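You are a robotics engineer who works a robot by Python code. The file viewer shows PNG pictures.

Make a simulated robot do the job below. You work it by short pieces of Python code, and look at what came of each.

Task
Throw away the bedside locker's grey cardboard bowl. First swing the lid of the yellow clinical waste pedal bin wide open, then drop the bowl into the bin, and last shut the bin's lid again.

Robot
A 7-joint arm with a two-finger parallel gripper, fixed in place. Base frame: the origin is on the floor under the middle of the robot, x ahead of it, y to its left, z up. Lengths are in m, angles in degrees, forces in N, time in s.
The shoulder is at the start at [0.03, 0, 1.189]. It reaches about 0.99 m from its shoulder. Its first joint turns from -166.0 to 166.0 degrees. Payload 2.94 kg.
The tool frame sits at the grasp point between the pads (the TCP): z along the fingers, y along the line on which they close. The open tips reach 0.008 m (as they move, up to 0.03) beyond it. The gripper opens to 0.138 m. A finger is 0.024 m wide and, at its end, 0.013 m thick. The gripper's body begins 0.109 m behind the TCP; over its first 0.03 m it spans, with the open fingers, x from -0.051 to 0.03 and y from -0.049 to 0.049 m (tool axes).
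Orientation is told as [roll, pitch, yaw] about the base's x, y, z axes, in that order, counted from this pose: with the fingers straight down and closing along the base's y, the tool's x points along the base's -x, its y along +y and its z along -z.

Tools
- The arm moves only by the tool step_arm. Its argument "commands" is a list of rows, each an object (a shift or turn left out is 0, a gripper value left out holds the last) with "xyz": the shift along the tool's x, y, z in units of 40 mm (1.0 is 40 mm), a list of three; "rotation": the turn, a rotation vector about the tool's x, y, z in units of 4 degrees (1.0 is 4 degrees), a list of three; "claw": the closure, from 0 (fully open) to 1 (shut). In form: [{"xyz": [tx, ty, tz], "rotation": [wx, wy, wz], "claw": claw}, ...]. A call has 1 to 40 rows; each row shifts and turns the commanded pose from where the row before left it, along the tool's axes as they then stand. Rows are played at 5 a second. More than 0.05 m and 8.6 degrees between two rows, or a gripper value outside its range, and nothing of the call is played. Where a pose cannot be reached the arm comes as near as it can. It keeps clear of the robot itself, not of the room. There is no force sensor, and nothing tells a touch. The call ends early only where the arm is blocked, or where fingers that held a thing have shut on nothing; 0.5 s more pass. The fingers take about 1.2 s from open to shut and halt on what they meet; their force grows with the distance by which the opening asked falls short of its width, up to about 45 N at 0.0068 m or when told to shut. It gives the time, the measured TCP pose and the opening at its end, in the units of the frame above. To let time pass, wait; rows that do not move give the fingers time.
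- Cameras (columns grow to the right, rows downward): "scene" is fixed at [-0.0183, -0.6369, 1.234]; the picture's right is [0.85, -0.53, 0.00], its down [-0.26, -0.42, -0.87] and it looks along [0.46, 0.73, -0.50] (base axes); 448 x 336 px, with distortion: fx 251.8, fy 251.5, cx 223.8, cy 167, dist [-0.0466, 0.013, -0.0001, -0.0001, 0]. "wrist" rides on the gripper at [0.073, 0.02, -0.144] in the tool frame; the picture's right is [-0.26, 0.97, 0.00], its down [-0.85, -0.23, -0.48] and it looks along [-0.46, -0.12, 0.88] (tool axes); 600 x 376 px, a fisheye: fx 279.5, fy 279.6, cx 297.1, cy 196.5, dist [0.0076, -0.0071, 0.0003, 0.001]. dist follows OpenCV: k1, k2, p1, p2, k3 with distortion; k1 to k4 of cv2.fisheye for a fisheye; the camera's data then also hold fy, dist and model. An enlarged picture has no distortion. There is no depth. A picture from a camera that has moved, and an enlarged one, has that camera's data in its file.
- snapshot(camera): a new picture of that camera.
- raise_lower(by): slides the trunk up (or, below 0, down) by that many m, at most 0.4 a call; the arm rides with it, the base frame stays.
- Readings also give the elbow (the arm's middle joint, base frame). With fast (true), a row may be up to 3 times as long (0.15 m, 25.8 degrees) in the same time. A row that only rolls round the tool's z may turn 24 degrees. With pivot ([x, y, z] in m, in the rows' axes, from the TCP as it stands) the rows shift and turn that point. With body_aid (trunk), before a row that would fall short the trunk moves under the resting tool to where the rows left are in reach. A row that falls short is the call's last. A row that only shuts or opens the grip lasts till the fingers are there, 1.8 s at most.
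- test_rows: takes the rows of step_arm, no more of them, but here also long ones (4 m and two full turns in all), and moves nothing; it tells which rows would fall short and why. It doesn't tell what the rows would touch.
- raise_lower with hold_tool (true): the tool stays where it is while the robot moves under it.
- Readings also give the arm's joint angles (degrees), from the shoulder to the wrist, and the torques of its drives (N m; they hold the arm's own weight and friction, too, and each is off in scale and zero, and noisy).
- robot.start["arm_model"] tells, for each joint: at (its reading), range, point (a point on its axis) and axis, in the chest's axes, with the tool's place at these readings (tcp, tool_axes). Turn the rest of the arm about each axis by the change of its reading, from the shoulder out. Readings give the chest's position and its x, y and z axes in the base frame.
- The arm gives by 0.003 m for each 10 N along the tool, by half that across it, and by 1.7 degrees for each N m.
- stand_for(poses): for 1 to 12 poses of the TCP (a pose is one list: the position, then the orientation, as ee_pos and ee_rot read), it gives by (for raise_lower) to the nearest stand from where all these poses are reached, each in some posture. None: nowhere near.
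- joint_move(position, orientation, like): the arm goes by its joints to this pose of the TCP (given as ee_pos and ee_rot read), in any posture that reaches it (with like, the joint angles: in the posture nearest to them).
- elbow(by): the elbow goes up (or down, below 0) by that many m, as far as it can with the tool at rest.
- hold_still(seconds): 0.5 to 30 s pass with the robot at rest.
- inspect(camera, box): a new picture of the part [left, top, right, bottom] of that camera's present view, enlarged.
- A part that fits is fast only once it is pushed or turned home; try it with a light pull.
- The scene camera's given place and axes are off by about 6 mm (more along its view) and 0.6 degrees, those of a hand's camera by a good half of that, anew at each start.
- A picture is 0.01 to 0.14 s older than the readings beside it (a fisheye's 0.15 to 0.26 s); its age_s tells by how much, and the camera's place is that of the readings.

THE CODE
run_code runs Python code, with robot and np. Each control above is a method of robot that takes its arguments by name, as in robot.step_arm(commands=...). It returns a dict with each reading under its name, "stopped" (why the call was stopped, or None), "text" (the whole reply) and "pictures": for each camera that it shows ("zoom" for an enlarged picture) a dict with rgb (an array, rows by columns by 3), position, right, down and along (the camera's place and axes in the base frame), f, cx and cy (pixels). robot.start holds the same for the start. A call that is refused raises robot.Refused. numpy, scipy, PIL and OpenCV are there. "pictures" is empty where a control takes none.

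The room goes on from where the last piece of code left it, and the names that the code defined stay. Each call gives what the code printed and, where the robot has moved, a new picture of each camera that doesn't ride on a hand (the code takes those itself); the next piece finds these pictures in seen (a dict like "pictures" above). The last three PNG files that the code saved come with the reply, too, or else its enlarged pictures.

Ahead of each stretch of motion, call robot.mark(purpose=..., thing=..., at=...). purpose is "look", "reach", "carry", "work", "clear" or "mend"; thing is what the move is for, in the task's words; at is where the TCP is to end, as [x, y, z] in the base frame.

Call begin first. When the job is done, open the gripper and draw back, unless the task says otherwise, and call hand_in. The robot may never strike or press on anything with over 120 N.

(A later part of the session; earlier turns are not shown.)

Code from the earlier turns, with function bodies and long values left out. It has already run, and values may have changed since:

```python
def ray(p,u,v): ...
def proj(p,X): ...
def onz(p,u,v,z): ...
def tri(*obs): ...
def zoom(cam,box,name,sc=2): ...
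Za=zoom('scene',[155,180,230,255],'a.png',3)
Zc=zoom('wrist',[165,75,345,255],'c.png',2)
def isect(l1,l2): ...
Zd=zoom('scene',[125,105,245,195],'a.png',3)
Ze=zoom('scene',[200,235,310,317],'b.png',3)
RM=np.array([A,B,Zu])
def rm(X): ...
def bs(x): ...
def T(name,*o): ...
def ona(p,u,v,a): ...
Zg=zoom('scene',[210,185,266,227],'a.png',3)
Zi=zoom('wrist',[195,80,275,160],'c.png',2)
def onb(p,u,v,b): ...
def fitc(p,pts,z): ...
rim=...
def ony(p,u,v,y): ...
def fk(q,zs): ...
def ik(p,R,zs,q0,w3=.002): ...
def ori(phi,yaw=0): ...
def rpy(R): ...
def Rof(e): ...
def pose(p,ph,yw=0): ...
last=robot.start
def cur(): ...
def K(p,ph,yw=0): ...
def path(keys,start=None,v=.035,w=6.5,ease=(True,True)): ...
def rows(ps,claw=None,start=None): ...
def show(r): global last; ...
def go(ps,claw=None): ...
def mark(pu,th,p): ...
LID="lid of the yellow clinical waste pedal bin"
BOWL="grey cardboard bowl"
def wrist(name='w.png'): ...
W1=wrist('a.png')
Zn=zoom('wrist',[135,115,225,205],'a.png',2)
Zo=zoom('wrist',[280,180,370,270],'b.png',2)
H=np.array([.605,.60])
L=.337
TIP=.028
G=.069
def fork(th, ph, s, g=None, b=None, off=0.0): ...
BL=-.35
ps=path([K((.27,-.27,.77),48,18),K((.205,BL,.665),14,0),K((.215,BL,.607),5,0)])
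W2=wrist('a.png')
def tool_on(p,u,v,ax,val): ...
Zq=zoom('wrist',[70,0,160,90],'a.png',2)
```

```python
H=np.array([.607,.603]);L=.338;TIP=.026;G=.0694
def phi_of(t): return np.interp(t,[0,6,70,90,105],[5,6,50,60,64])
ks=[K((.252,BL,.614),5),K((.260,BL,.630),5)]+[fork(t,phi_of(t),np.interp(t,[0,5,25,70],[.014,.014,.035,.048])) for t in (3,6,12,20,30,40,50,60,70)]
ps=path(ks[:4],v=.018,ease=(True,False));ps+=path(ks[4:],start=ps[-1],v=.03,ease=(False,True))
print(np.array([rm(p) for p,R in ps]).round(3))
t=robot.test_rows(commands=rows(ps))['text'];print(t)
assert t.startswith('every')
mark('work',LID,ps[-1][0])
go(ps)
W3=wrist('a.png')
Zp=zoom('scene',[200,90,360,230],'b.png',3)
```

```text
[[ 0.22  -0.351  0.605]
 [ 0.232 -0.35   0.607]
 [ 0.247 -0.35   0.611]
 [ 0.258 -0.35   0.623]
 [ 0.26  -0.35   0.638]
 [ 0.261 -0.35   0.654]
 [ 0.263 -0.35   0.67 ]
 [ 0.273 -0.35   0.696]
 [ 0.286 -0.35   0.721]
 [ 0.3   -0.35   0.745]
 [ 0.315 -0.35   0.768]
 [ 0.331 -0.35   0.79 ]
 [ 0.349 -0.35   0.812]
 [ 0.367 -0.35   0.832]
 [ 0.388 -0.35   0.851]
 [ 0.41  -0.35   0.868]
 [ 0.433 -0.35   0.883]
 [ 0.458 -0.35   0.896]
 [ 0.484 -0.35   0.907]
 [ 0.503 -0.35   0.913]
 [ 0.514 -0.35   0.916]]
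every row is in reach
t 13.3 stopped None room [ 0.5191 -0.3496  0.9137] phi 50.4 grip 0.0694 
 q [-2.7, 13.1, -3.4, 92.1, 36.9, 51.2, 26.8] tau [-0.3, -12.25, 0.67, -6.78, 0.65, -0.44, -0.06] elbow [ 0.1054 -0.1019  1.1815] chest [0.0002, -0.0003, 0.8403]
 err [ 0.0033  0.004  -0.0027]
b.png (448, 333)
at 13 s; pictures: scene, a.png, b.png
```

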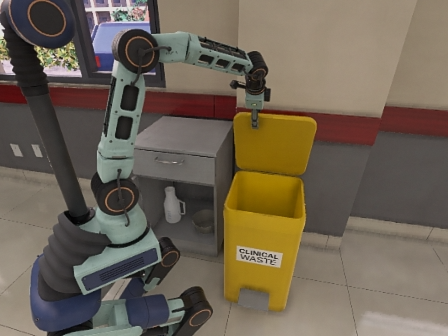

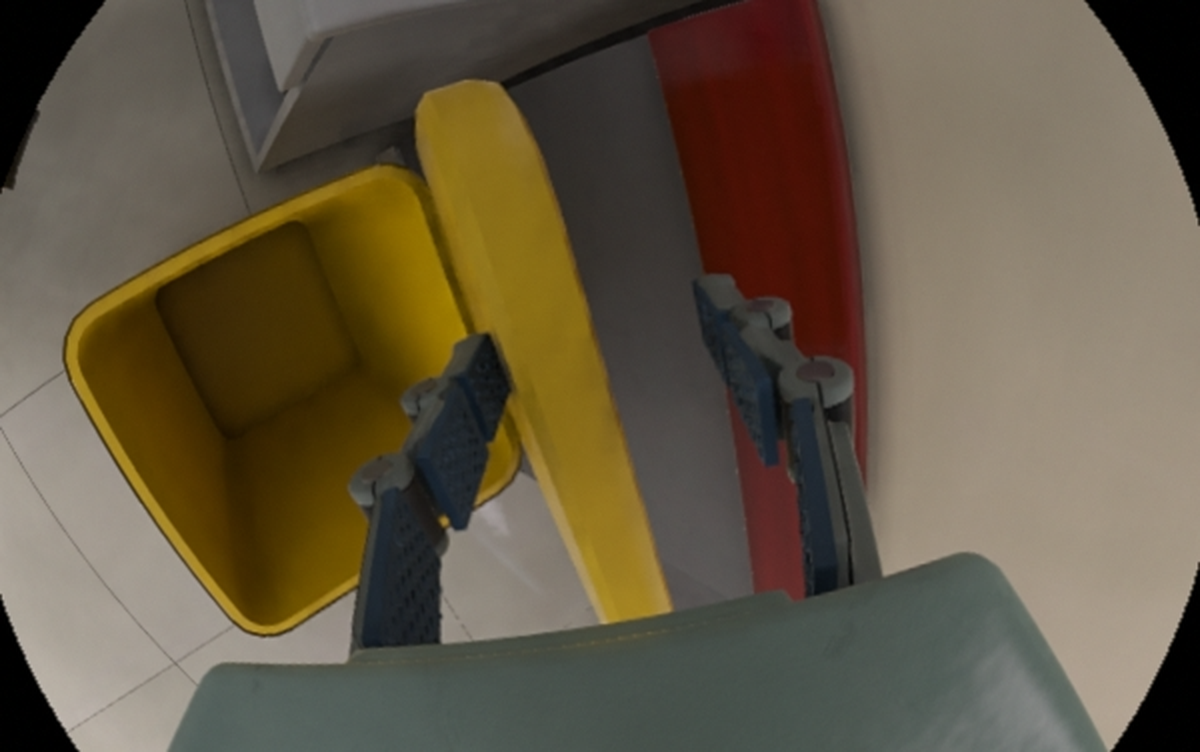

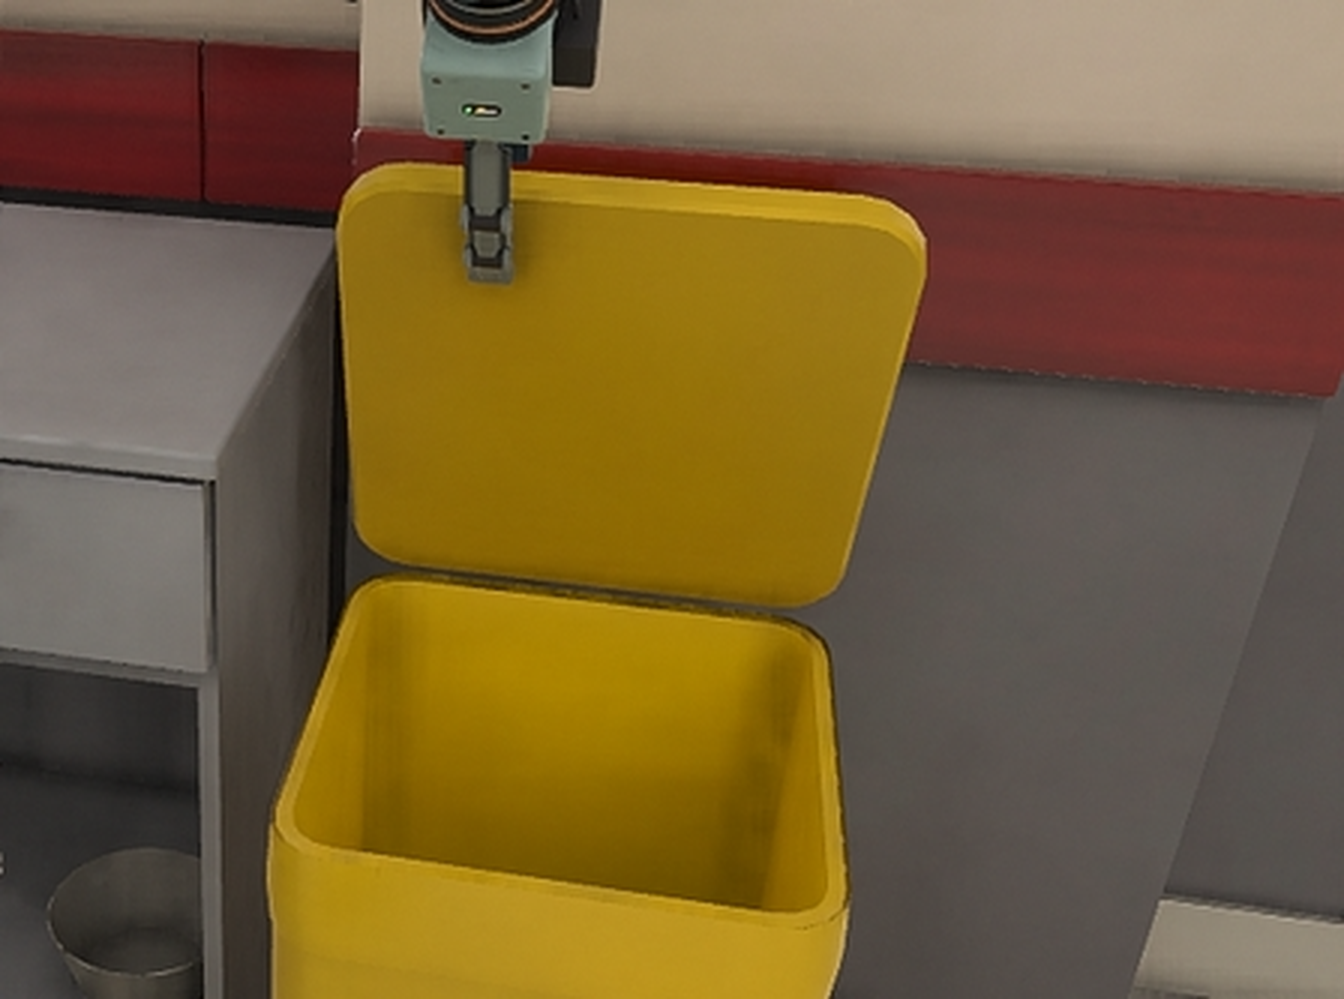

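```python
def line2(*obs):
    A_=np.zeros((2,2));b_=np.zeros(2)
    for o in obs:
        p,d=ray(*o);p=rm(p)[[0,2]];d=rm(d)[[0,2]];d/=np.linalg.norm(d)
        P=np.eye(2)-np.outer(d,d);A_+=P;b_+=P@p
    return np.linalg.solve(A_,b_)
print('front bottom edge',line2((Zp,600,201),(W3,525,372)))
print('front top edge',line2((Zp,600,173),(W3,606,372)))
print('back rim outer',line2((Zp,600,595),(W3,455,265)),'back rim inner',line2((Zp,600,604),(W3,442,265)))
print('front rim outer',line2((Zp,560,893),(W3,140,507)),'front rim inner',line2((Zp,560,877),(W3,150,495)))
print('rim L inner',rm(onz(W3,240,243,.598)),'R inner',rm(onz(Zp,820,780,.598)))
Zr=zoom('scene',[225,105,325,185],'a.png',3)
Zs=zoom('wrist',[170,30,330,250],'b.png',2)
print(robot.snapshot(camera='scene')['text'])
```

```text
front bottom edge [0.5007 0.9101]
front top edge [0.5198 0.9199]
back rim outer [0.6213 0.5838] back rim inner [0.6101 0.5832]
front rim outer [0.2879 0.5932] front rim inner [0.3013 0.593 ]
rim L inner [ 0.4593 -0.2712  0.598 ] R inner [ 0.4161 -0.5654  0.598 ]
a.png (448, 333)
b.png (600, 600)
taken
at 13 s; pictures: a.png, b.png
```

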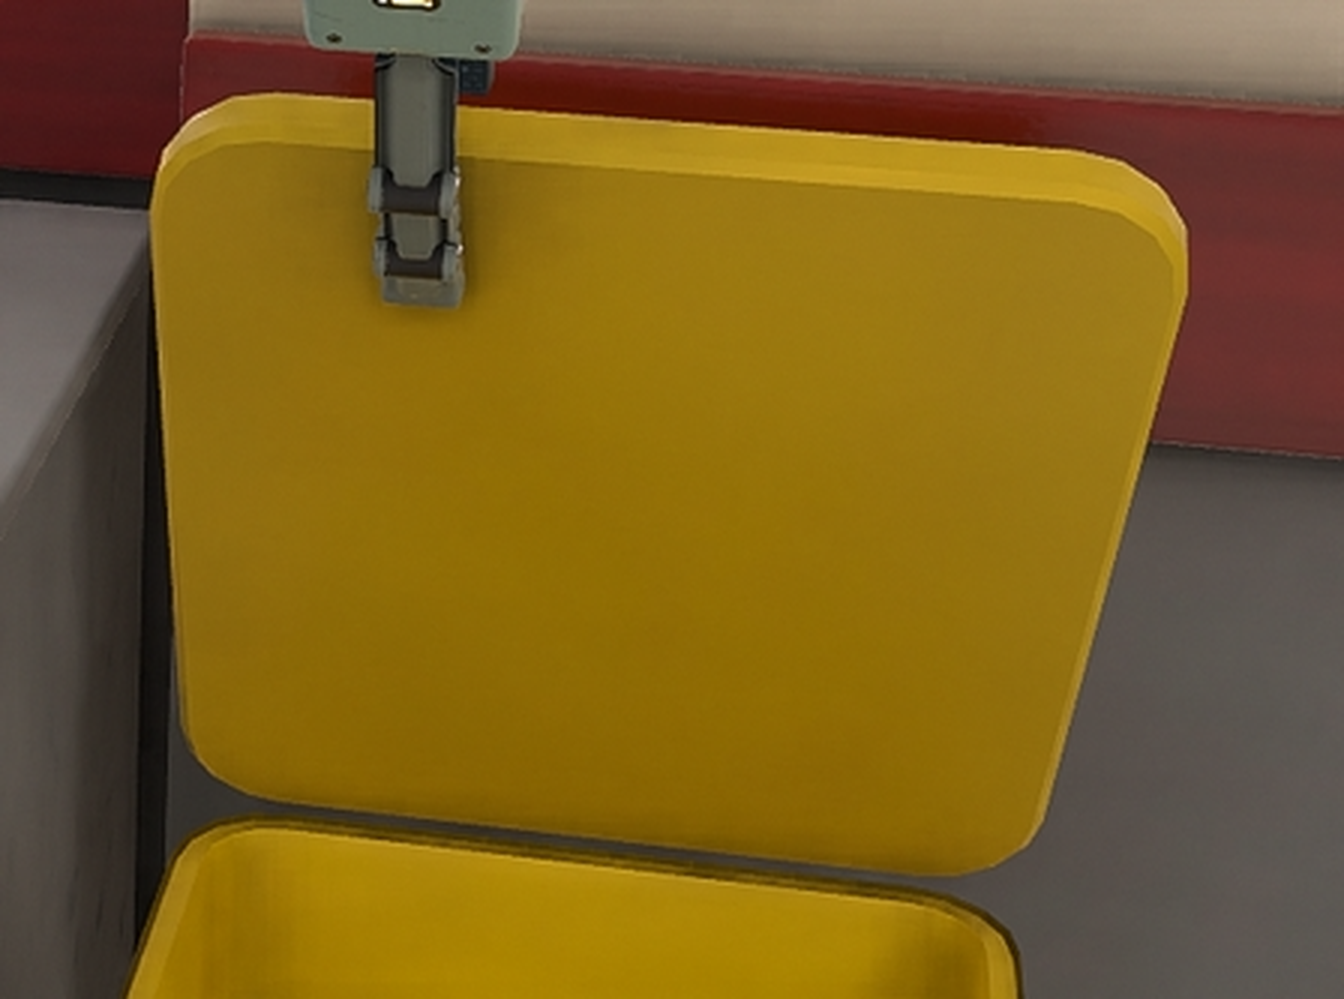

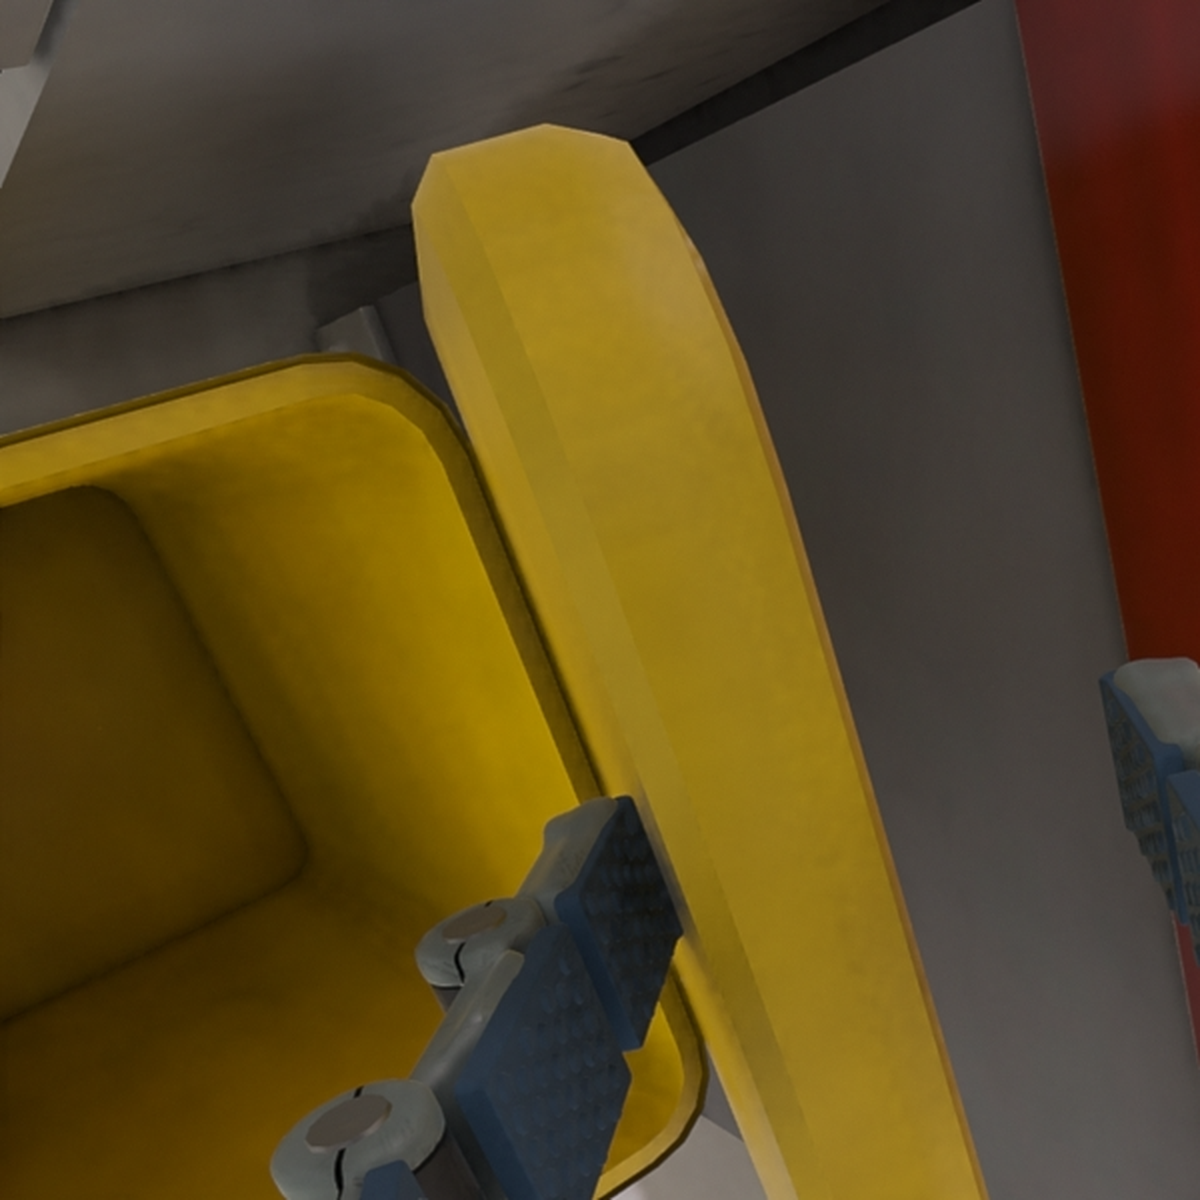

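```python
H=np.array([.615,.591]);L=.341
ks=[fork(t,ph,s) for t,ph,s in((81,57,.05),(93,66,.06))]
ps=path(ks,v=.028)
print(np.array([rm(p) for p,R in ps]).round(3))
t=robot.test_rows(commands=rows(ps))['text'];print(t)
assert t.startswith('every')
mark('work',LID,ps[-1][0])
go(ps)
W4=wrist('a.png')
Zp=zoom('scene',[200,90,360,230],'b.png',3)
```

```text
[[ 0.529 -0.35   0.915]
 [ 0.547 -0.35   0.917]
 [ 0.571 -0.35   0.918]
 [ 0.595 -0.35   0.918]
 [ 0.619 -0.35   0.915]
 [ 0.637 -0.35   0.912]
 [ 0.647 -0.35   0.91 ]]
every row is in reach
t 15.1 stopped None room [ 0.6454 -0.3502  0.9124] phi 66.1 grip 0.0694 
 q [-15.4, 42.1, -7.0, 41.2, 18.2, 77.0, 54.7] tau [-0.23, -18.41, 0.55, -6.24, 0.27, -0.39, -0.06] elbow [ 0.2499 -0.1559  1.0827] chest [0.0002, -0.0003, 0.8403]
 err [-0.0009 -0.0012  0.0027]
b.png (448, 333)
at 15 s; pictures: scene, a.png, b.png
```

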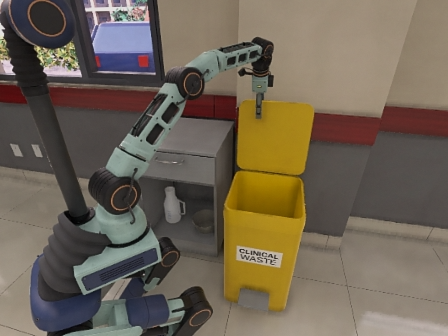

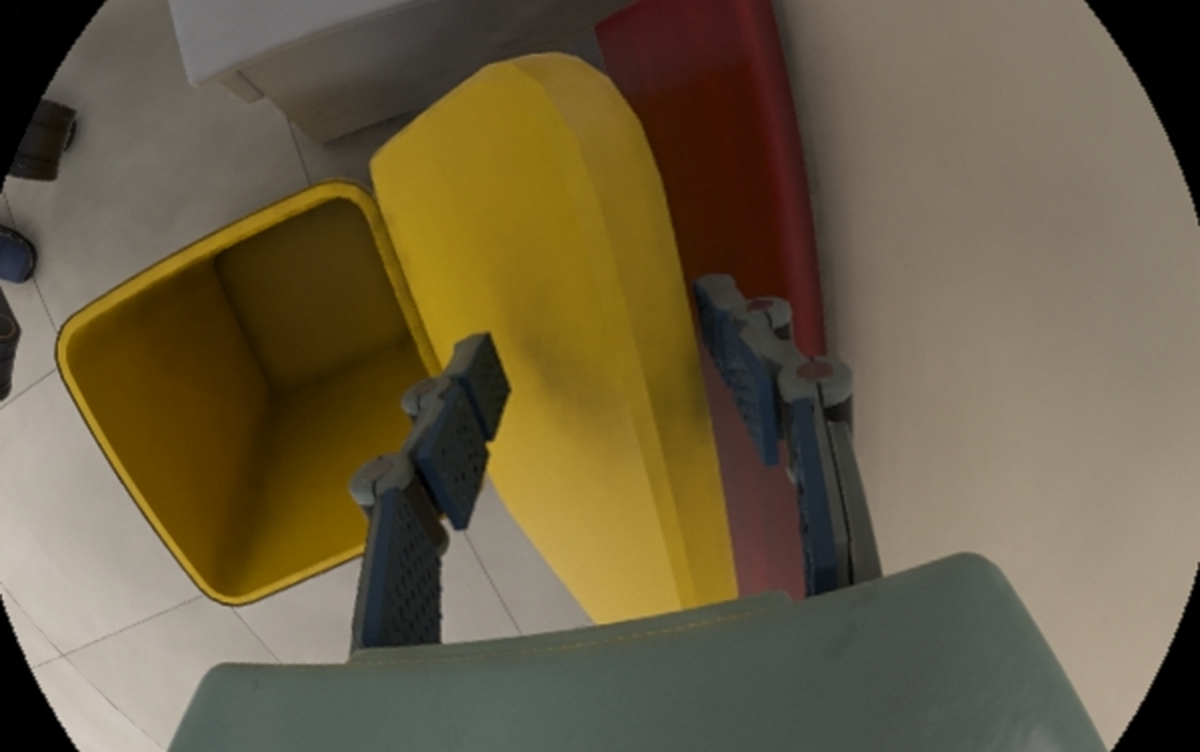

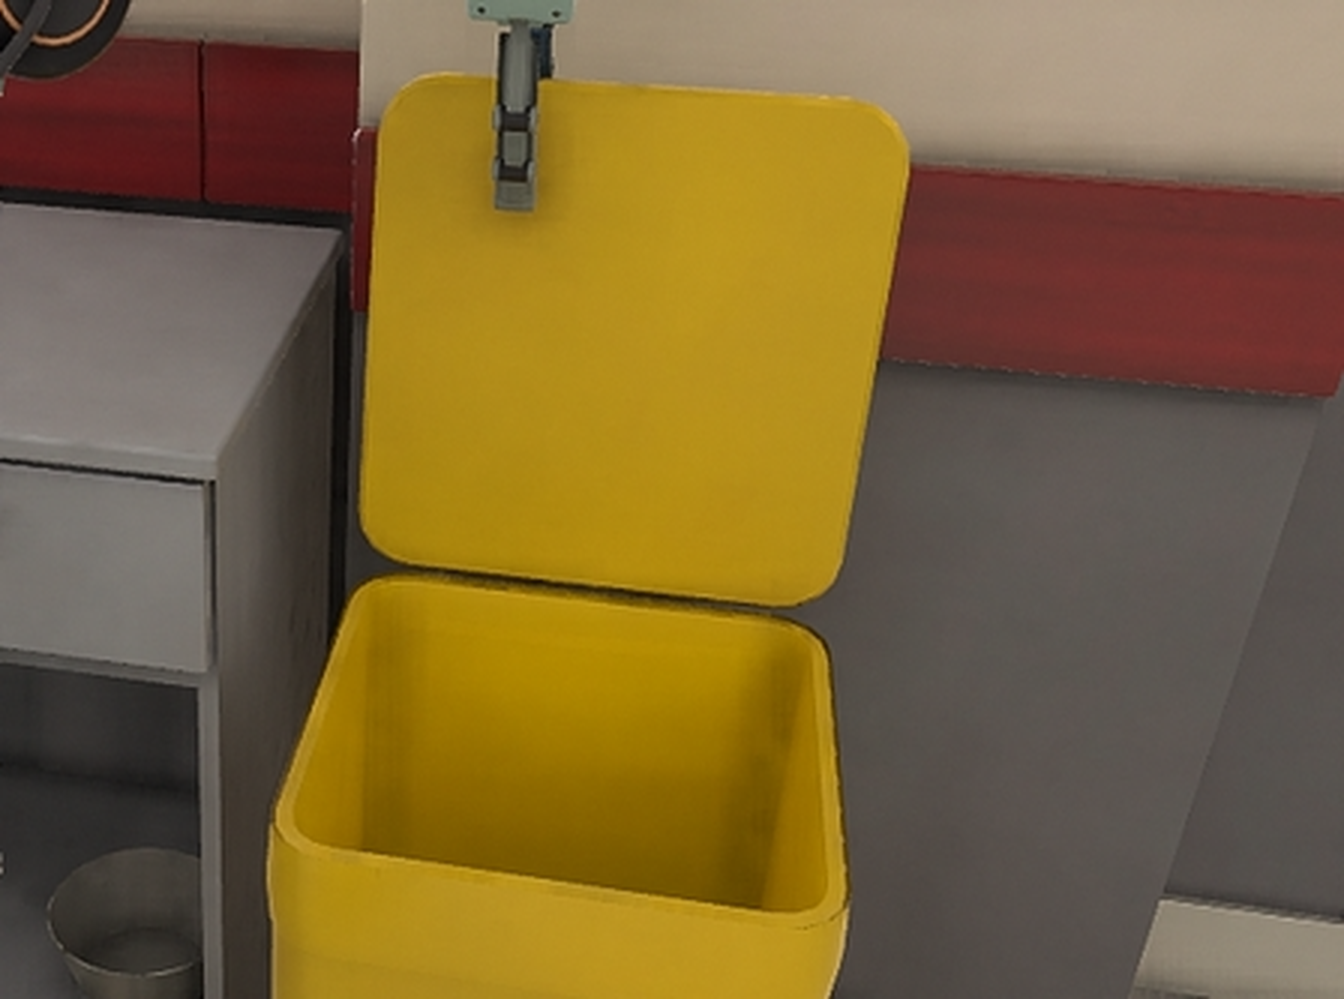

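```python
e=line2((Zp,650,88),(W4,648,390));print(e,np.degrees(np.arctan2(e[1]-H[1],H[0]-e[0])))
e2=line2((Zp,650,84),(W4,705,390));print(e2)
P,R=cur()
for x in (e,e2): print('tool',R.T@(bs([x[0],BL,x[1]])-P))
print('rail top',line2((Zp,1000,172),(W4,815,250)),'rail bottom',line2((Zp,1000,369),(W3,690,210)))
Zs=zoom('wrist',[290,120,410,240],'b.png',2)
```

```text
[0.6523 0.9338] 96.20646952518443
[0.6698 0.9316]
tool [ 0.      0.015  -0.0167]
tool [ 0.0001  0.0301 -0.0076]
rail top [0.7884 0.8543] rail bottom [0.7841 0.7124]
b.png (600, 600)
at 15 s; pictures: b.png
```

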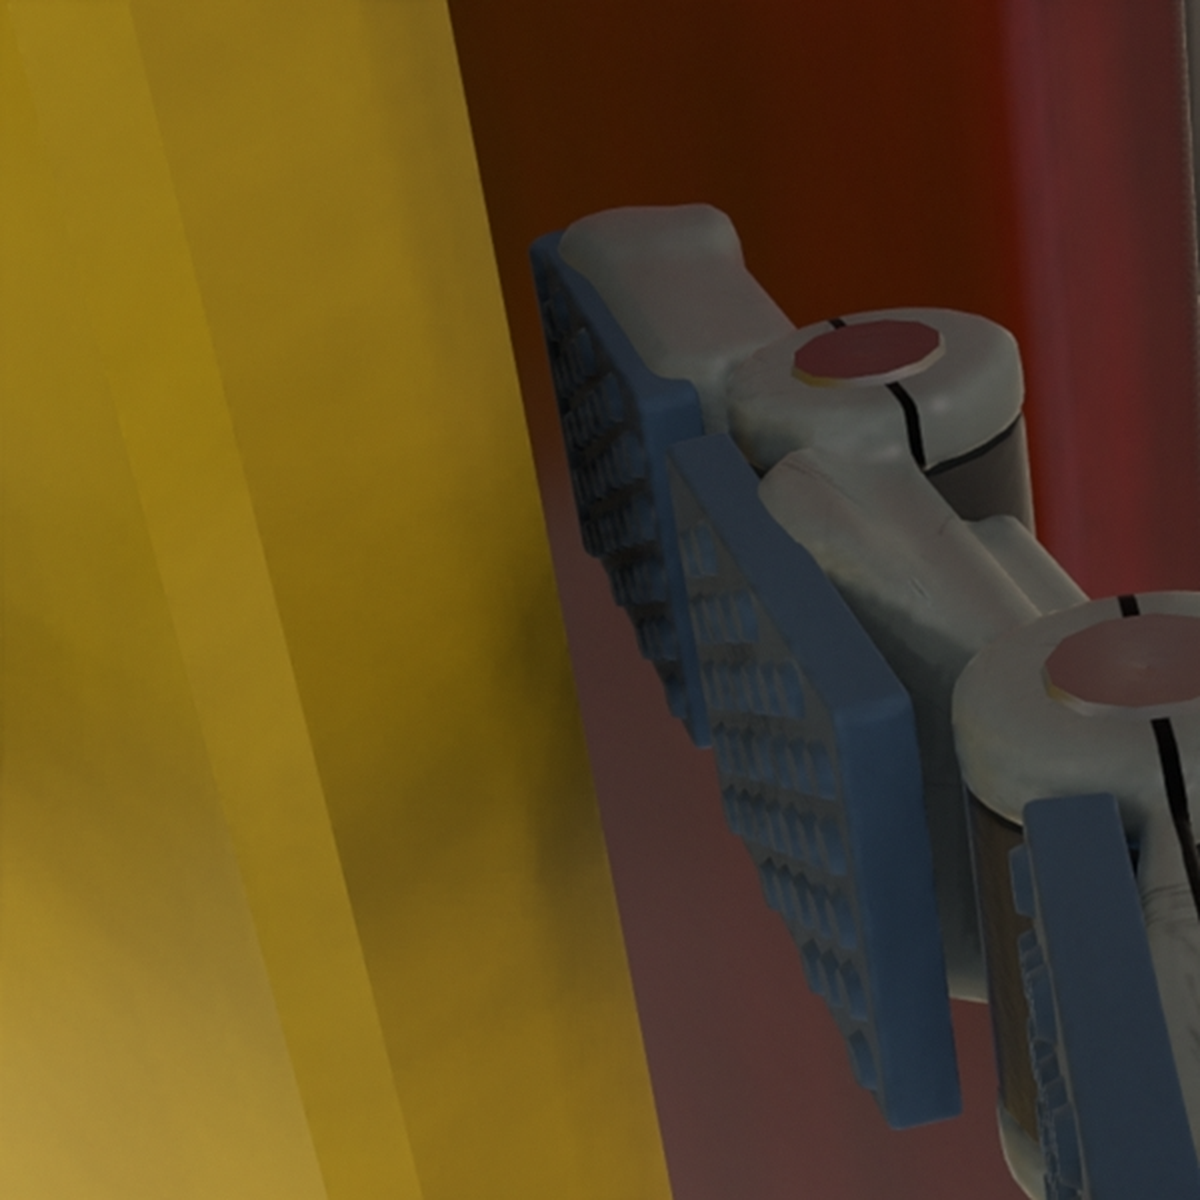

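```python
TIP=.022
ps=path([fork(95.3,65,.072,g=.10)],v=.012)
TIP=.026
print(np.array([rm(p) for p,R in ps]).round(3))
cl=list(np.linspace(.5,.275,len(ps)+1)[1:])
t=robot.test_rows(commands=rows(ps,cl))['text'];print(t)
assert t.startswith('every')
mark('work',LID,ps[-1][0])
go(ps,cl)
W5=wrist('a.png')
Zp=zoom('scene',[200,90,360,230],'b.png',3)
```

```text
[[ 0.649 -0.35   0.911]
 [ 0.655 -0.35   0.908]
 [ 0.663 -0.35   0.905]
 [ 0.669 -0.35   0.902]
 [ 0.672 -0.35   0.9  ]]
every row is in reach
t 16.5 stopped None room [ 0.6711 -0.3493  0.8971] phi 64.8 grip 0.1006 
 q [-15.7, 46.9, -6.5, 35.3, 18.8, 77.0, 56.1] tau [-0.53, -19.37, 0.54, -5.87, 0.23, -0.52, -0.09] elbow [ 0.2689 -0.1683  1.0604] chest [0.0002, -0.0003, 0.8403]
 err [-0.0011 -0.     -0.0032]
b.png (448, 333)
at 17 s; pictures: scene, a.png, b.png
```

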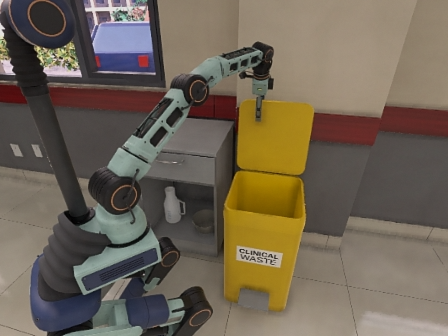

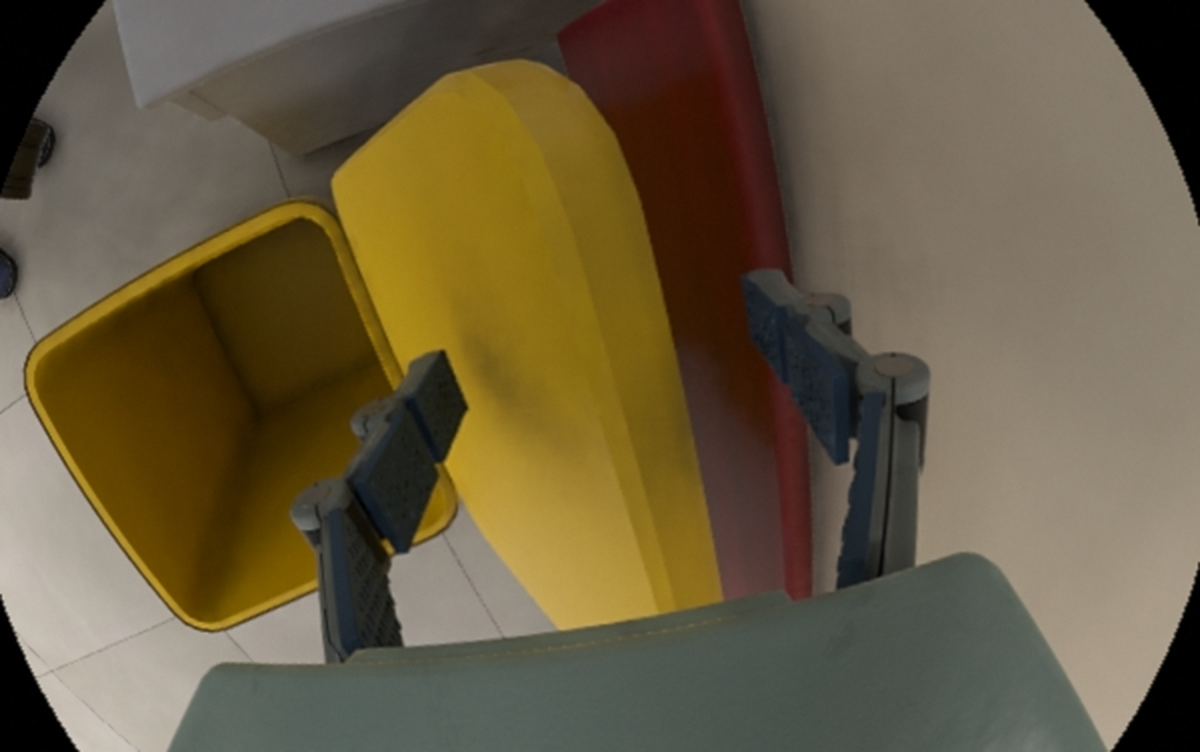

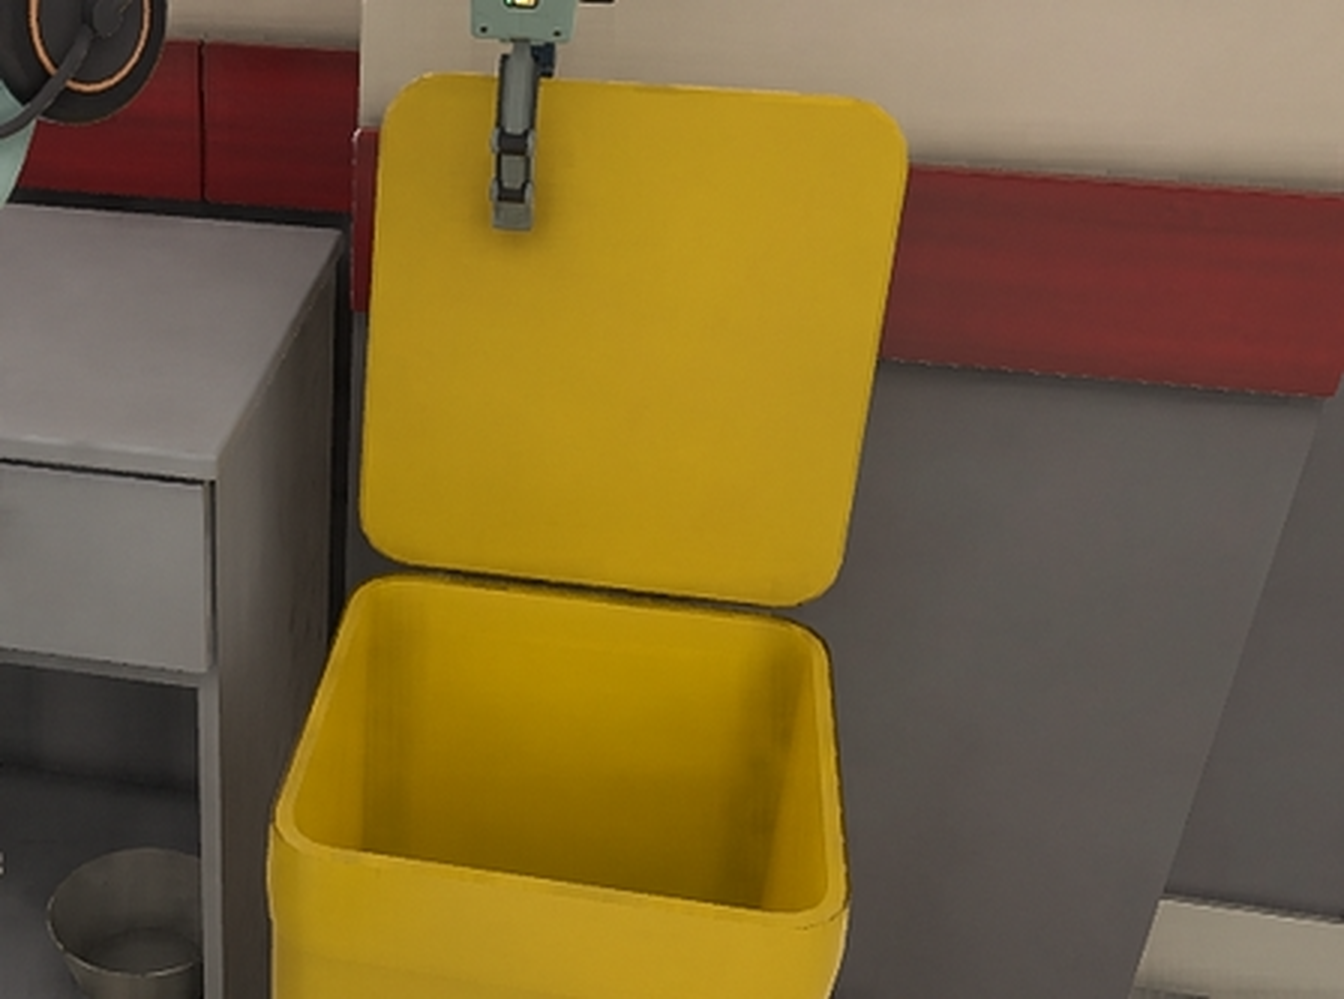

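```python
e=line2((Zp,650,89),(W5,615,390));print(e,np.degrees(np.arctan2(e[1]-H[1],H[0]-e[0])))
e2=line2((Zp,650,85),(W5,685,390));print(e2)
P,R=cur()
for x in (e,e2): print('tool',R.T@(bs([x[0],BL,x[1]])-P))
W5b=wrist('a.png')
rimq=[(506,410),(530,376),(585,371),(660,400),(760,468),(880,598),(960,725),(990,815),(503,465),(522,535),(562,620),(615,705),(675,778),(745,845),(803,892)]
for z in (.145,.15,.155,.16,.165,.17): print(z,fitc(Za,rim,z),fitc(Zq,rimq,z))
T('shelf FR',(Za,968,868),(Zc,1014,197),(Zq,438,1036))
T('jug handle low',(Za,570,445),(Zq,555,170))
T('handle R',(W1,783,140),(Zd,622,650))
```

```text
[0.6659 0.9295] 98.55952384481162
[0.685  0.9269]
tool [-0.0006  0.0091 -0.0315]
tool [-0.0006  0.0253 -0.021 ]
0.145 (array([ 0.7085, -0.0472,  0.0859]), np.float64(0.0014328144394384068)) (array([ 0.7355, -0.0452,  0.0901]), np.float64(0.0010425707466566042))
0.15 (array([ 0.7031, -0.049 ,  0.0855]), np.float64(0.0014262358609540698)) (array([ 0.7287, -0.0476,  0.0892]), np.float64(0.0010319452801793305))
0.155 (array([ 0.6977, -0.0508,  0.0851]), np.float64(0.001419657282515016)) (array([ 0.722 , -0.0499,  0.0883]), np.float64(0.001021319814058036))
0.16 (array([ 0.6923, -0.0526,  0.0847]), np.float64(0.0014130787039432352)) (array([ 0.7152, -0.0523,  0.0873]), np.float64(0.0010106943476963226))
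0.165 (array([ 0.6869, -0.0544,  0.0844]), np.float64(0.0014065001253564108)) (array([ 0.7085, -0.0547,  0.0864]), np.float64(0.001000068881258906))
0.17 (array([ 0.6815, -0.0562,  0.084 ]), np.float64(0.0013999215468594867)) (array([ 0.7017, -0.057 ,  0.0855]), np.float64(0.0009894434153427945))
shelf FR [0.4983 0.2872 0.0914] room [ 0.5549 -0.1512  0.0914] [0.0073, 0.0025, 0.0058]
jug handle low [0.4205 0.5145 0.2061] room [0.6614 0.0642 0.2061] [0.0094, 0.0094]
handle R [0.3566 0.3513 0.6539] room [ 0.5005 -0.0055  0.6539] [0.0023, 0.0023]
at 17 s; pictures: a.png
```

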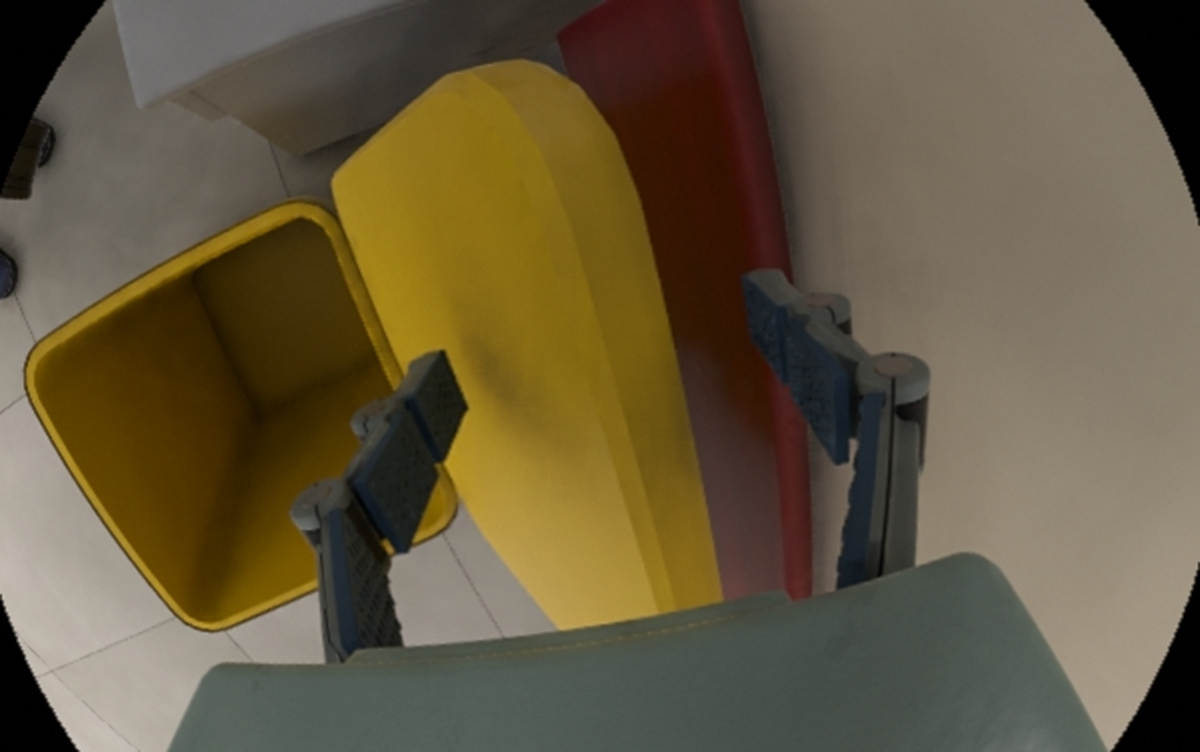

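```python
def dbox(p,lo,hi): return np.linalg.norm(np.maximum(np.maximum(np.array(lo)-p,p-np.array(hi)),0),axis=-1)
OBS={'drawer':((.528,-.175,.51),(1,.29,.715)),'handle':((.492,-.015,.64),(.53,.15,.665)),'side':((.548,-.168,0),(1,-.149,.51)),'shelf':((.548,-.168,0),(1,.29,.09)),
 'binL':((.285,-.272,0),(.615,-.255,.6)),'binR':((.285,-.585,0),(.615,-.565,.6)),'binF':((.285,-.585,0),(.302,-.255,.6)),'binB':((.597,-.585,0),(.615,-.255,.6)),'jug':((.65,.055,.08),(.79,.24,.35)),'door':((.09,.26,.05),(.55,.32,.52))}
def body(q):
    p,R,P=fk(q,.84);S=[]
    for t in np.linspace(0,1,8): S.append((P[1]+(P[3]-P[1])*t,.06));S.append((P[4]+(P[5]-P[4])*t,.05));S.append((P[3]+(P[4]-P[3])*t,.06))
    for z in np.linspace(-.27,-.14,5): S.append((p+R@[-.01,0,z],.06))
    S.append((p+R@[.085,.02,-.155],.03))
    for z in np.linspace(-.1,.015,5):
        for y in(-.04,.04): S.append((p+R@[0,y,z],.016))
    return np.array([rm(s[0]) for s in S]),np.array([s[1] for s in S])
def check(ps,held=None):
    q=np.array(last['joint angles'])
    for p,R in ps:
        q,e=ik(p,R,.84,q);C,r=body(q)
        d={k:(dbox(C,*v)-r).min() for k,v in OBS.items()};k=min(d,key=d.get);s=''
        if held is not None:
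            C=(held@R.T+p)@RM.T;d2={k:dbox(C,*v).min() for k,v in OBS.items()};k2=min(d2,key=d2.get);s=f'| bowl {k2} {d2[k2]:.3f}'
        print(rm(p).round(3),q.round(0),f'{e:.1f} {k} {d[k]:.3f}',s)
p1=path([K((.640,BL,.966),65),K((.55,-.30,.972),68)],ease=(True,False))
p2=path([K((.41,-.125,.81),82),K((.40,-.08,.56),83),K((.455,-.056,.365),71),K((.565,-.052,.25),64)],start=p1[-1],v=.04,ease=(False,True))
ps=p1+p2;cl=[.275]*len(p1)+[.55]*len(p2)
check(ps);print(len(ps),robot.test_rows(commands=rows(ps,cl))['text'])
ps2=ps+path([K((.617,-.052,.148),64)],start=ps[-1]);print(robot.test_rows(commands=rows(ps2))['text'])
```

```text
[ 0.669 -0.349  0.909] [-14.  47.  -2.  33.  15.  79.  58.] 0.0 drawer 0.223 
[ 0.663 -0.35   0.93 ] [-13.  48.  -1.  27.  14.  83.  59.] 0.0 drawer 0.238 
[ 0.651 -0.35   0.957] [-13.  49.  -0.  22.  13.  88.  60.] 0.0 drawer 0.259 
[ 0.625 -0.347  0.968] [-12.  41.  -0.  34.  13.  85.  58.] 0.0 drawer 0.266 
[ 0.599 -0.333  0.971] [-12.  33.  -0.  46.  13.  81.  57.] 0.0 drawer 0.260 
[ 0.575 -0.317  0.972] [-12.  27.  -0.  56.  13.  78.  56.] 0.0 drawer 0.252 
[ 0.55  -0.3    0.972] [-12.  21.  -0.  64.  12.  76.  56.] 0.0 drawer 0.244 
[ 0.526 -0.272  0.959] [-14.  16.   0.  74.  11.  73.  57.] 0.0 drawer 0.223 
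[ 0.502 -0.245  0.943] [-16.  11.   0.  82.  10.  71.  59.] 0.0 drawer 0.205 
[ 0.479 -0.219  0.925] [-18.   7.   0.  90.   8.  69.  61.] 0.0 drawer 0.191 
[ 0.458 -0.193  0.905] [-20.   3.   0.  97.   7.  66.  63.] 0.0 drawer 0.172 
[ 0.438 -0.169  0.881] [-22.   1.   1. 103.   5.  64.  66.] 0.0 drawer 0.151 
[ 0.422 -0.147  0.853] [-25.  -1.   1. 109.   4.  61.  69.] 0.0 drawer 0.129 
[ 0.411 -0.129  0.82 ] [-27.  -0.   1. 114.   3.  58.  71.] 0.0 drawer 0.106 
[ 0.408 -0.116  0.783] [-30.   2.   1. 118.   2.  53.  74.] 0.0 drawer 0.082 
[ 0.405 -0.108  0.745] [-31.   5.   0. 121.   2.  48.  75.] 0.0 drawer 0.068 
[ 0.403 -0.101  0.707] [-32.   8.   0. 124.   2.  42.  76.] 0.0 drawer 0.068 
[ 0.402 -0.095  0.668] [-33.  13.   0. 127.   2.  35.  77.] 0.0 drawer 0.069 
[ 0.401 -0.089  0.629] [-34.  17.   0. 129.   2.  28.  77.] 0.0 drawer 0.070 
[ 0.4   -0.084  0.591] [-35.  23.   0. 131.   3.  21.  77.] 0.0 drawer 0.070 
[ 0.4   -0.079  0.552] [-35.  28.   1. 132.   4.  12.  77.] 0.0 drawer 0.070 
[ 0.404 -0.073  0.513] [-35.  35.   2. 133.   5.   3.  76.] 0.0 handle 0.063 
[ 0.413 -0.068  0.475] [-34.  42.   3. 131.   4.  -5.  77.] 0.0 handle 0.061 
[ 0.424 -0.063  0.438] [-35.  49.   3. 129.   2. -12.  80.] 0.0 drawer 0.062 
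[ 0.438 -0.059  0.402] [-36.  56.   3. 126.   0. -18.  82.] 0.0 drawer 0.061 
[ 0.454 -0.056  0.366] [-37.  63.   2. 121.  -1. -22.  84.] 0.0 drawer 0.060 
[ 0.475 -0.054  0.333] [-38.  69.   2. 115.  -2. -25.  85.] 0.0 drawer 0.053 
[ 0.5   -0.053  0.304] [-39.  74.   1. 108.  -3. -25.  87.] 0.0 drawer 0.045 
[ 0.529 -0.052  0.277] [-40.  79.   1. 100.  -3. -24.  88.] 0.0 drawer 0.035 
[ 0.552 -0.052  0.259] [-40.  83.   1.  94.  -4. -22.  89.] 0.0 handle 0.025 
[ 0.565 -0.052  0.25 ] [-40.  85.   1.  91.  -4. -21.  89.] 0.0 handle 0.020 
31 every row is in reach
every row is in reach
at 17 s; pictures: scene
```

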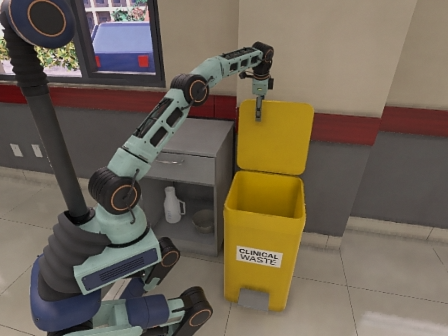

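```python
PH=57
p2=path([K((.41,-.125,.81),82),K((.395,-.085,.56),82),K((.435,-.06,.355),68),K((.558,-.052,.228),PH)],start=p1[-1],v=.04,ease=(False,True))
ps=p1+p2;cl=[.275]*len(p1)+[.55]*len(p2)
p3=path([K((.618,-.052,.15),PH)],start=ps[-1])
def bowlpts():
    # bowl in the tool frame, its wall along tool z
    t=np.linspace(0,2*np.pi,36);P=np.r_[np.c_[.086*np.cos(t),.086*np.sin(t),0*t+.008],np.c_[.06*np.cos(t),.06*np.sin(t),0*t-.07]]+[.083,0,0]
    return P@RM@ori(72)
HB=bowlpts()
p4=path([K((.595,-.048,.185),PH),K((.47,-.05,.24),62),K((.39,-.08,.36),80),K((.335,-.105,.50),93),K((.325,-.115,.68),94),K((.335,-.2,.765),88),K((.36,-.42,.72),80)],start=p3[-1])
check((ps+p3)[17:]);check(p4,HB)
print(len(ps),robot.test_rows(commands=rows(ps+p3,.55))['text'])
print(robot.test_rows(commands=rows((ps+p3)[2::3]+p4[:26],.55))['text'])
```

```text
[ 0.398 -0.099  0.674] [-33.  11.  -1. 128.   2.  36.  76.] 0.0 drawer 0.073 
[ 0.396 -0.094  0.636] [-33.  16.  -0. 130.   3.  28.  76.] 0.0 drawer 0.074 
[ 0.395 -0.09   0.598] [-34.  21.   0. 132.   3.  21.  76.] 0.0 drawer 0.075 
[ 0.395 -0.085  0.56 ] [-34.  27.   1. 134.   5.  12.  74.] 0.0 drawer 0.075 
[ 0.397 -0.08   0.522] [-33.  33.   3. 135.   6.   3.  74.] 0.0 handle 0.073 
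[ 0.401 -0.075  0.484] [-32.  40.   4. 134.   4.  -6.  76.] 0.0 handle 0.074 
[ 0.409 -0.07   0.446] [-33.  47.   4. 133.   1. -15.  79.] 0.0 drawer 0.077 
[ 0.418 -0.065  0.409] [-34.  55.   3. 130.  -1. -22.  81.] 0.0 drawer 0.080 
[ 0.429 -0.062  0.372] [-36.  62.   2. 127.  -3. -29.  83.] 0.0 drawer 0.085 
[ 0.443 -0.059  0.337] [-37.  69.   1. 122.  -3. -34.  85.] 0.0 drawer 0.088 
[ 0.465 -0.056  0.305] [-38.  75.   1. 116.  -4. -36.  86.] 0.0 handle 0.082 
[ 0.492 -0.054  0.278] [-39.  80.   1. 108.  -4. -37.  87.] 0.0 handle 0.066 
[ 0.522 -0.053  0.253] [-40.  85.   1. 101.  -4. -36.  88.] 0.0 handle 0.052 
[ 0.545 -0.052  0.237] [-40.  88.   0.  94.  -4. -34.  89.] 0.0 handle 0.039 
[ 0.558 -0.052  0.228] [-40.  90.   0.  91.  -4. -34.  89.] 0.0 handle 0.033 
[ 0.565 -0.052  0.219] [-41.  92.   0.  88.  -4. -32.  90.] 0.0 handle 0.029 
[ 0.579 -0.052  0.201] [-41.  95.   0.  82.  -5. -30.  90.] 0.0 handle 0.024 
[ 0.597 -0.052  0.177] [-41.  99.   0.  73.  -5. -26.  91.] 0.0 handle 0.022 
[ 0.611 -0.052  0.159] [-41. 103.   0.  66.  -6. -22.  91.] 0.0 shelf 0.019 
[ 0.618 -0.052  0.15 ] [-41. 105.   0.  62.  -6. -20.  92.] 0.0 shelf 0.010 
[ 0.612 -0.05   0.162] [-34. 103.   9.  66.   2. -22.  73.] 0.0 shelf 0.022 | bowl shelf 0.011
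[ 0.597 -0.048  0.183] [-37.  98.   6.  75.  -1. -26.  80.] 0.0 handle 0.030 | bowl side 0.015
[ 0.567 -0.048  0.201] [-38.  94.   3.  84.  -2. -31.  84.] 0.0 handle 0.032 | bowl side 0.015
[ 0.534 -0.049  0.213] [-39.  92.   2.  92.  -3. -36.  86.] 0.0 handle 0.038 | bowl side 0.015
[ 0.501 -0.049  0.224] [-40.  89.   1.  99.  -3. -39.  87.] 0.0 handle 0.047 | bowl side 0.014
[ 0.471 -0.05   0.24 ] [-40.  86.   0. 106.  -4. -40.  88.] 0.0 handle 0.059 | bowl side 0.013
[ 0.446 -0.054  0.264] [-39.  81.   0. 112.  -4. -37.  88.] 0.0 handle 0.077 | bowl side 0.013
[ 0.427 -0.061  0.292] [-38.  76.  -0. 117.  -5. -32.  88.] 0.0 handle 0.089 | bowl side 0.012
[ 0.41  -0.07   0.321] [-37.  70.  -0. 121.  -6. -26.  87.] 0.0 handle 0.099 | bowl side 0.012
[ 0.395 -0.078  0.351] [-35.  64.  -0. 124.  -7. -19.  87.] 0.0 drawer 0.102 | bowl side 0.016
[ 0.379 -0.085  0.381] [-34.  58.  -0. 127.  -8. -12.  87.] 0.0 binL 0.100 | bowl side 0.024
[ 0.364 -0.091  0.412] [-33.  52.   0. 129.  -8.  -5.  86.] 0.0 binL 0.094 | bowl side 0.033
[ 0.35  -0.097  0.443] [-31.  46.   1. 131.  -9.   2.  85.] 0.0 binL 0.088 | bowl side 0.045
[ 0.339 -0.102  0.476] [-30.  41.   1. 133.  -8.   8.  84.] 0.0 binL 0.084 | bowl side 0.055
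[ 0.334 -0.106  0.51 ] [-29.  35.   2. 133.  -7.  16.  82.] 0.0 binL 0.088 | bowl side 0.060
[ 0.331 -0.108  0.544] [-29.  29.   1. 133.  -5.  22.  80.] 0.0 binL 0.101 | bowl drawer 0.045
[ 0.329 -0.109  0.579] [-30.  23.   1. 133.  -3.  29.  78.] 0.0 handle 0.116 | bowl drawer 0.041
[ 0.327 -0.11   0.614] [-30.  18.   0. 133.  -3.  35.  77.] 0.0 binL 0.129 | bowl drawer 0.043
[ 0.325 -0.112  0.648] [-30.  12.   0. 132.  -2.  40.  76.] 0.0 binL 0.130 | bowl drawer 0.044
[ 0.325 -0.116  0.683] [-29.   7.  -0. 131.  -2.  45.  75.] 0.0 binL 0.138 | bowl drawer 0.043
[ 0.327 -0.13   0.714] [-27.   3.  -0. 129.  -1.  50.  72.] 0.0 binL 0.142 | bowl drawer 0.040
[ 0.329 -0.153  0.74 ] [-23.   1.  -1. 127.  -0.  53.  67.] 0.0 drawer 0.143 | bowl drawer 0.036
[ 0.333 -0.181  0.76 ] [-19.   0.  -1. 124.   0.  55.  62.] 0.0 drawer 0.142 | bowl drawer 0.032
[ 0.337 -0.215  0.765] [-14.   2.  -1. 121.   2.  55.  56.] 0.0 binL 0.137 | bowl drawer 0.036
[ 0.341 -0.249  0.764] [ -9.   5.  -1. 118.   3.  54.  51.] 0.0 binL 0.130 | bowl drawer 0.049
[ 0.345 -0.284  0.762] [ -4.   8.  -1. 115.   5.  53.  46.] 0.0 binF 0.127 | bowl binL 0.063
[ 0.348 -0.318  0.756] [ -1.  11.  -1. 111.   6.  53.  41.] 0.0 binF 0.121 | bowl binL 0.063
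[ 0.352 -0.351  0.748] [  3.  15.  -0. 107.   8.  52.  37.] 0.0 binF 0.112 | bowl binL 0.065
[ 0.356 -0.384  0.737] [  6.  20.  -0. 103.   9.  52.  34.] 0.0 binF 0.101 | bowl binL 0.075
[ 0.359 -0.408  0.726] [  8.  23.  -0. 100.  10.  51.  31.] 0.0 binF 0.091 | bowl binF 0.088
[ 0.36 -0.42  0.72] [ 9. 25. -0. 98. 10. 51. 30.] 0.0 binF 0.085 | bowl binF 0.086
32 every row is in reach
every row is in reach
at 17 s; pictures: scene
```

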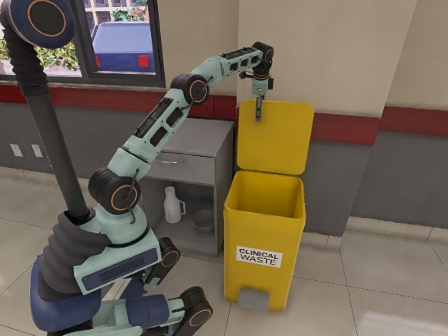

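```python
p2=path([K((.41,-.125,.81),82),K((.395,-.085,.56),82),K((.435,-.06,.355),68),K((.548,-.052,.228),PH)],start=p1[-1],v=.04,ease=(False,True))
ps=p1+p2;cl=[.275]*len(p1)+[.6]*len(p2)
t=robot.test_rows(commands=rows(ps,cl))['text'];print(t)
assert t.startswith('every')
mark('reach',BOWL,ps[-1][0])
go(ps,cl)
W6=wrist('a.png')
Zp=zoom('scene',[120,130,280,250],'b.png',3)
```

```text
every row is in reach
t 23.1 stopped None room [ 0.547  -0.0529  0.2284] phi 57.1 grip 0.055 
 q [-31.4, 90.1, 8.8, 93.0, -0.2, -34.9, 73.8] tau [-0.22, -16.64, 2.0, -0.72, -0.23, -0.73, -0.05] elbow [ 0.3735 -0.1033  0.8071] chest [0.0013, -0.0004, 0.839]
 err [-0.     -0.0013  0.0004]
b.png (448, 333)
at 23 s; pictures: scene, a.png, b.png
```

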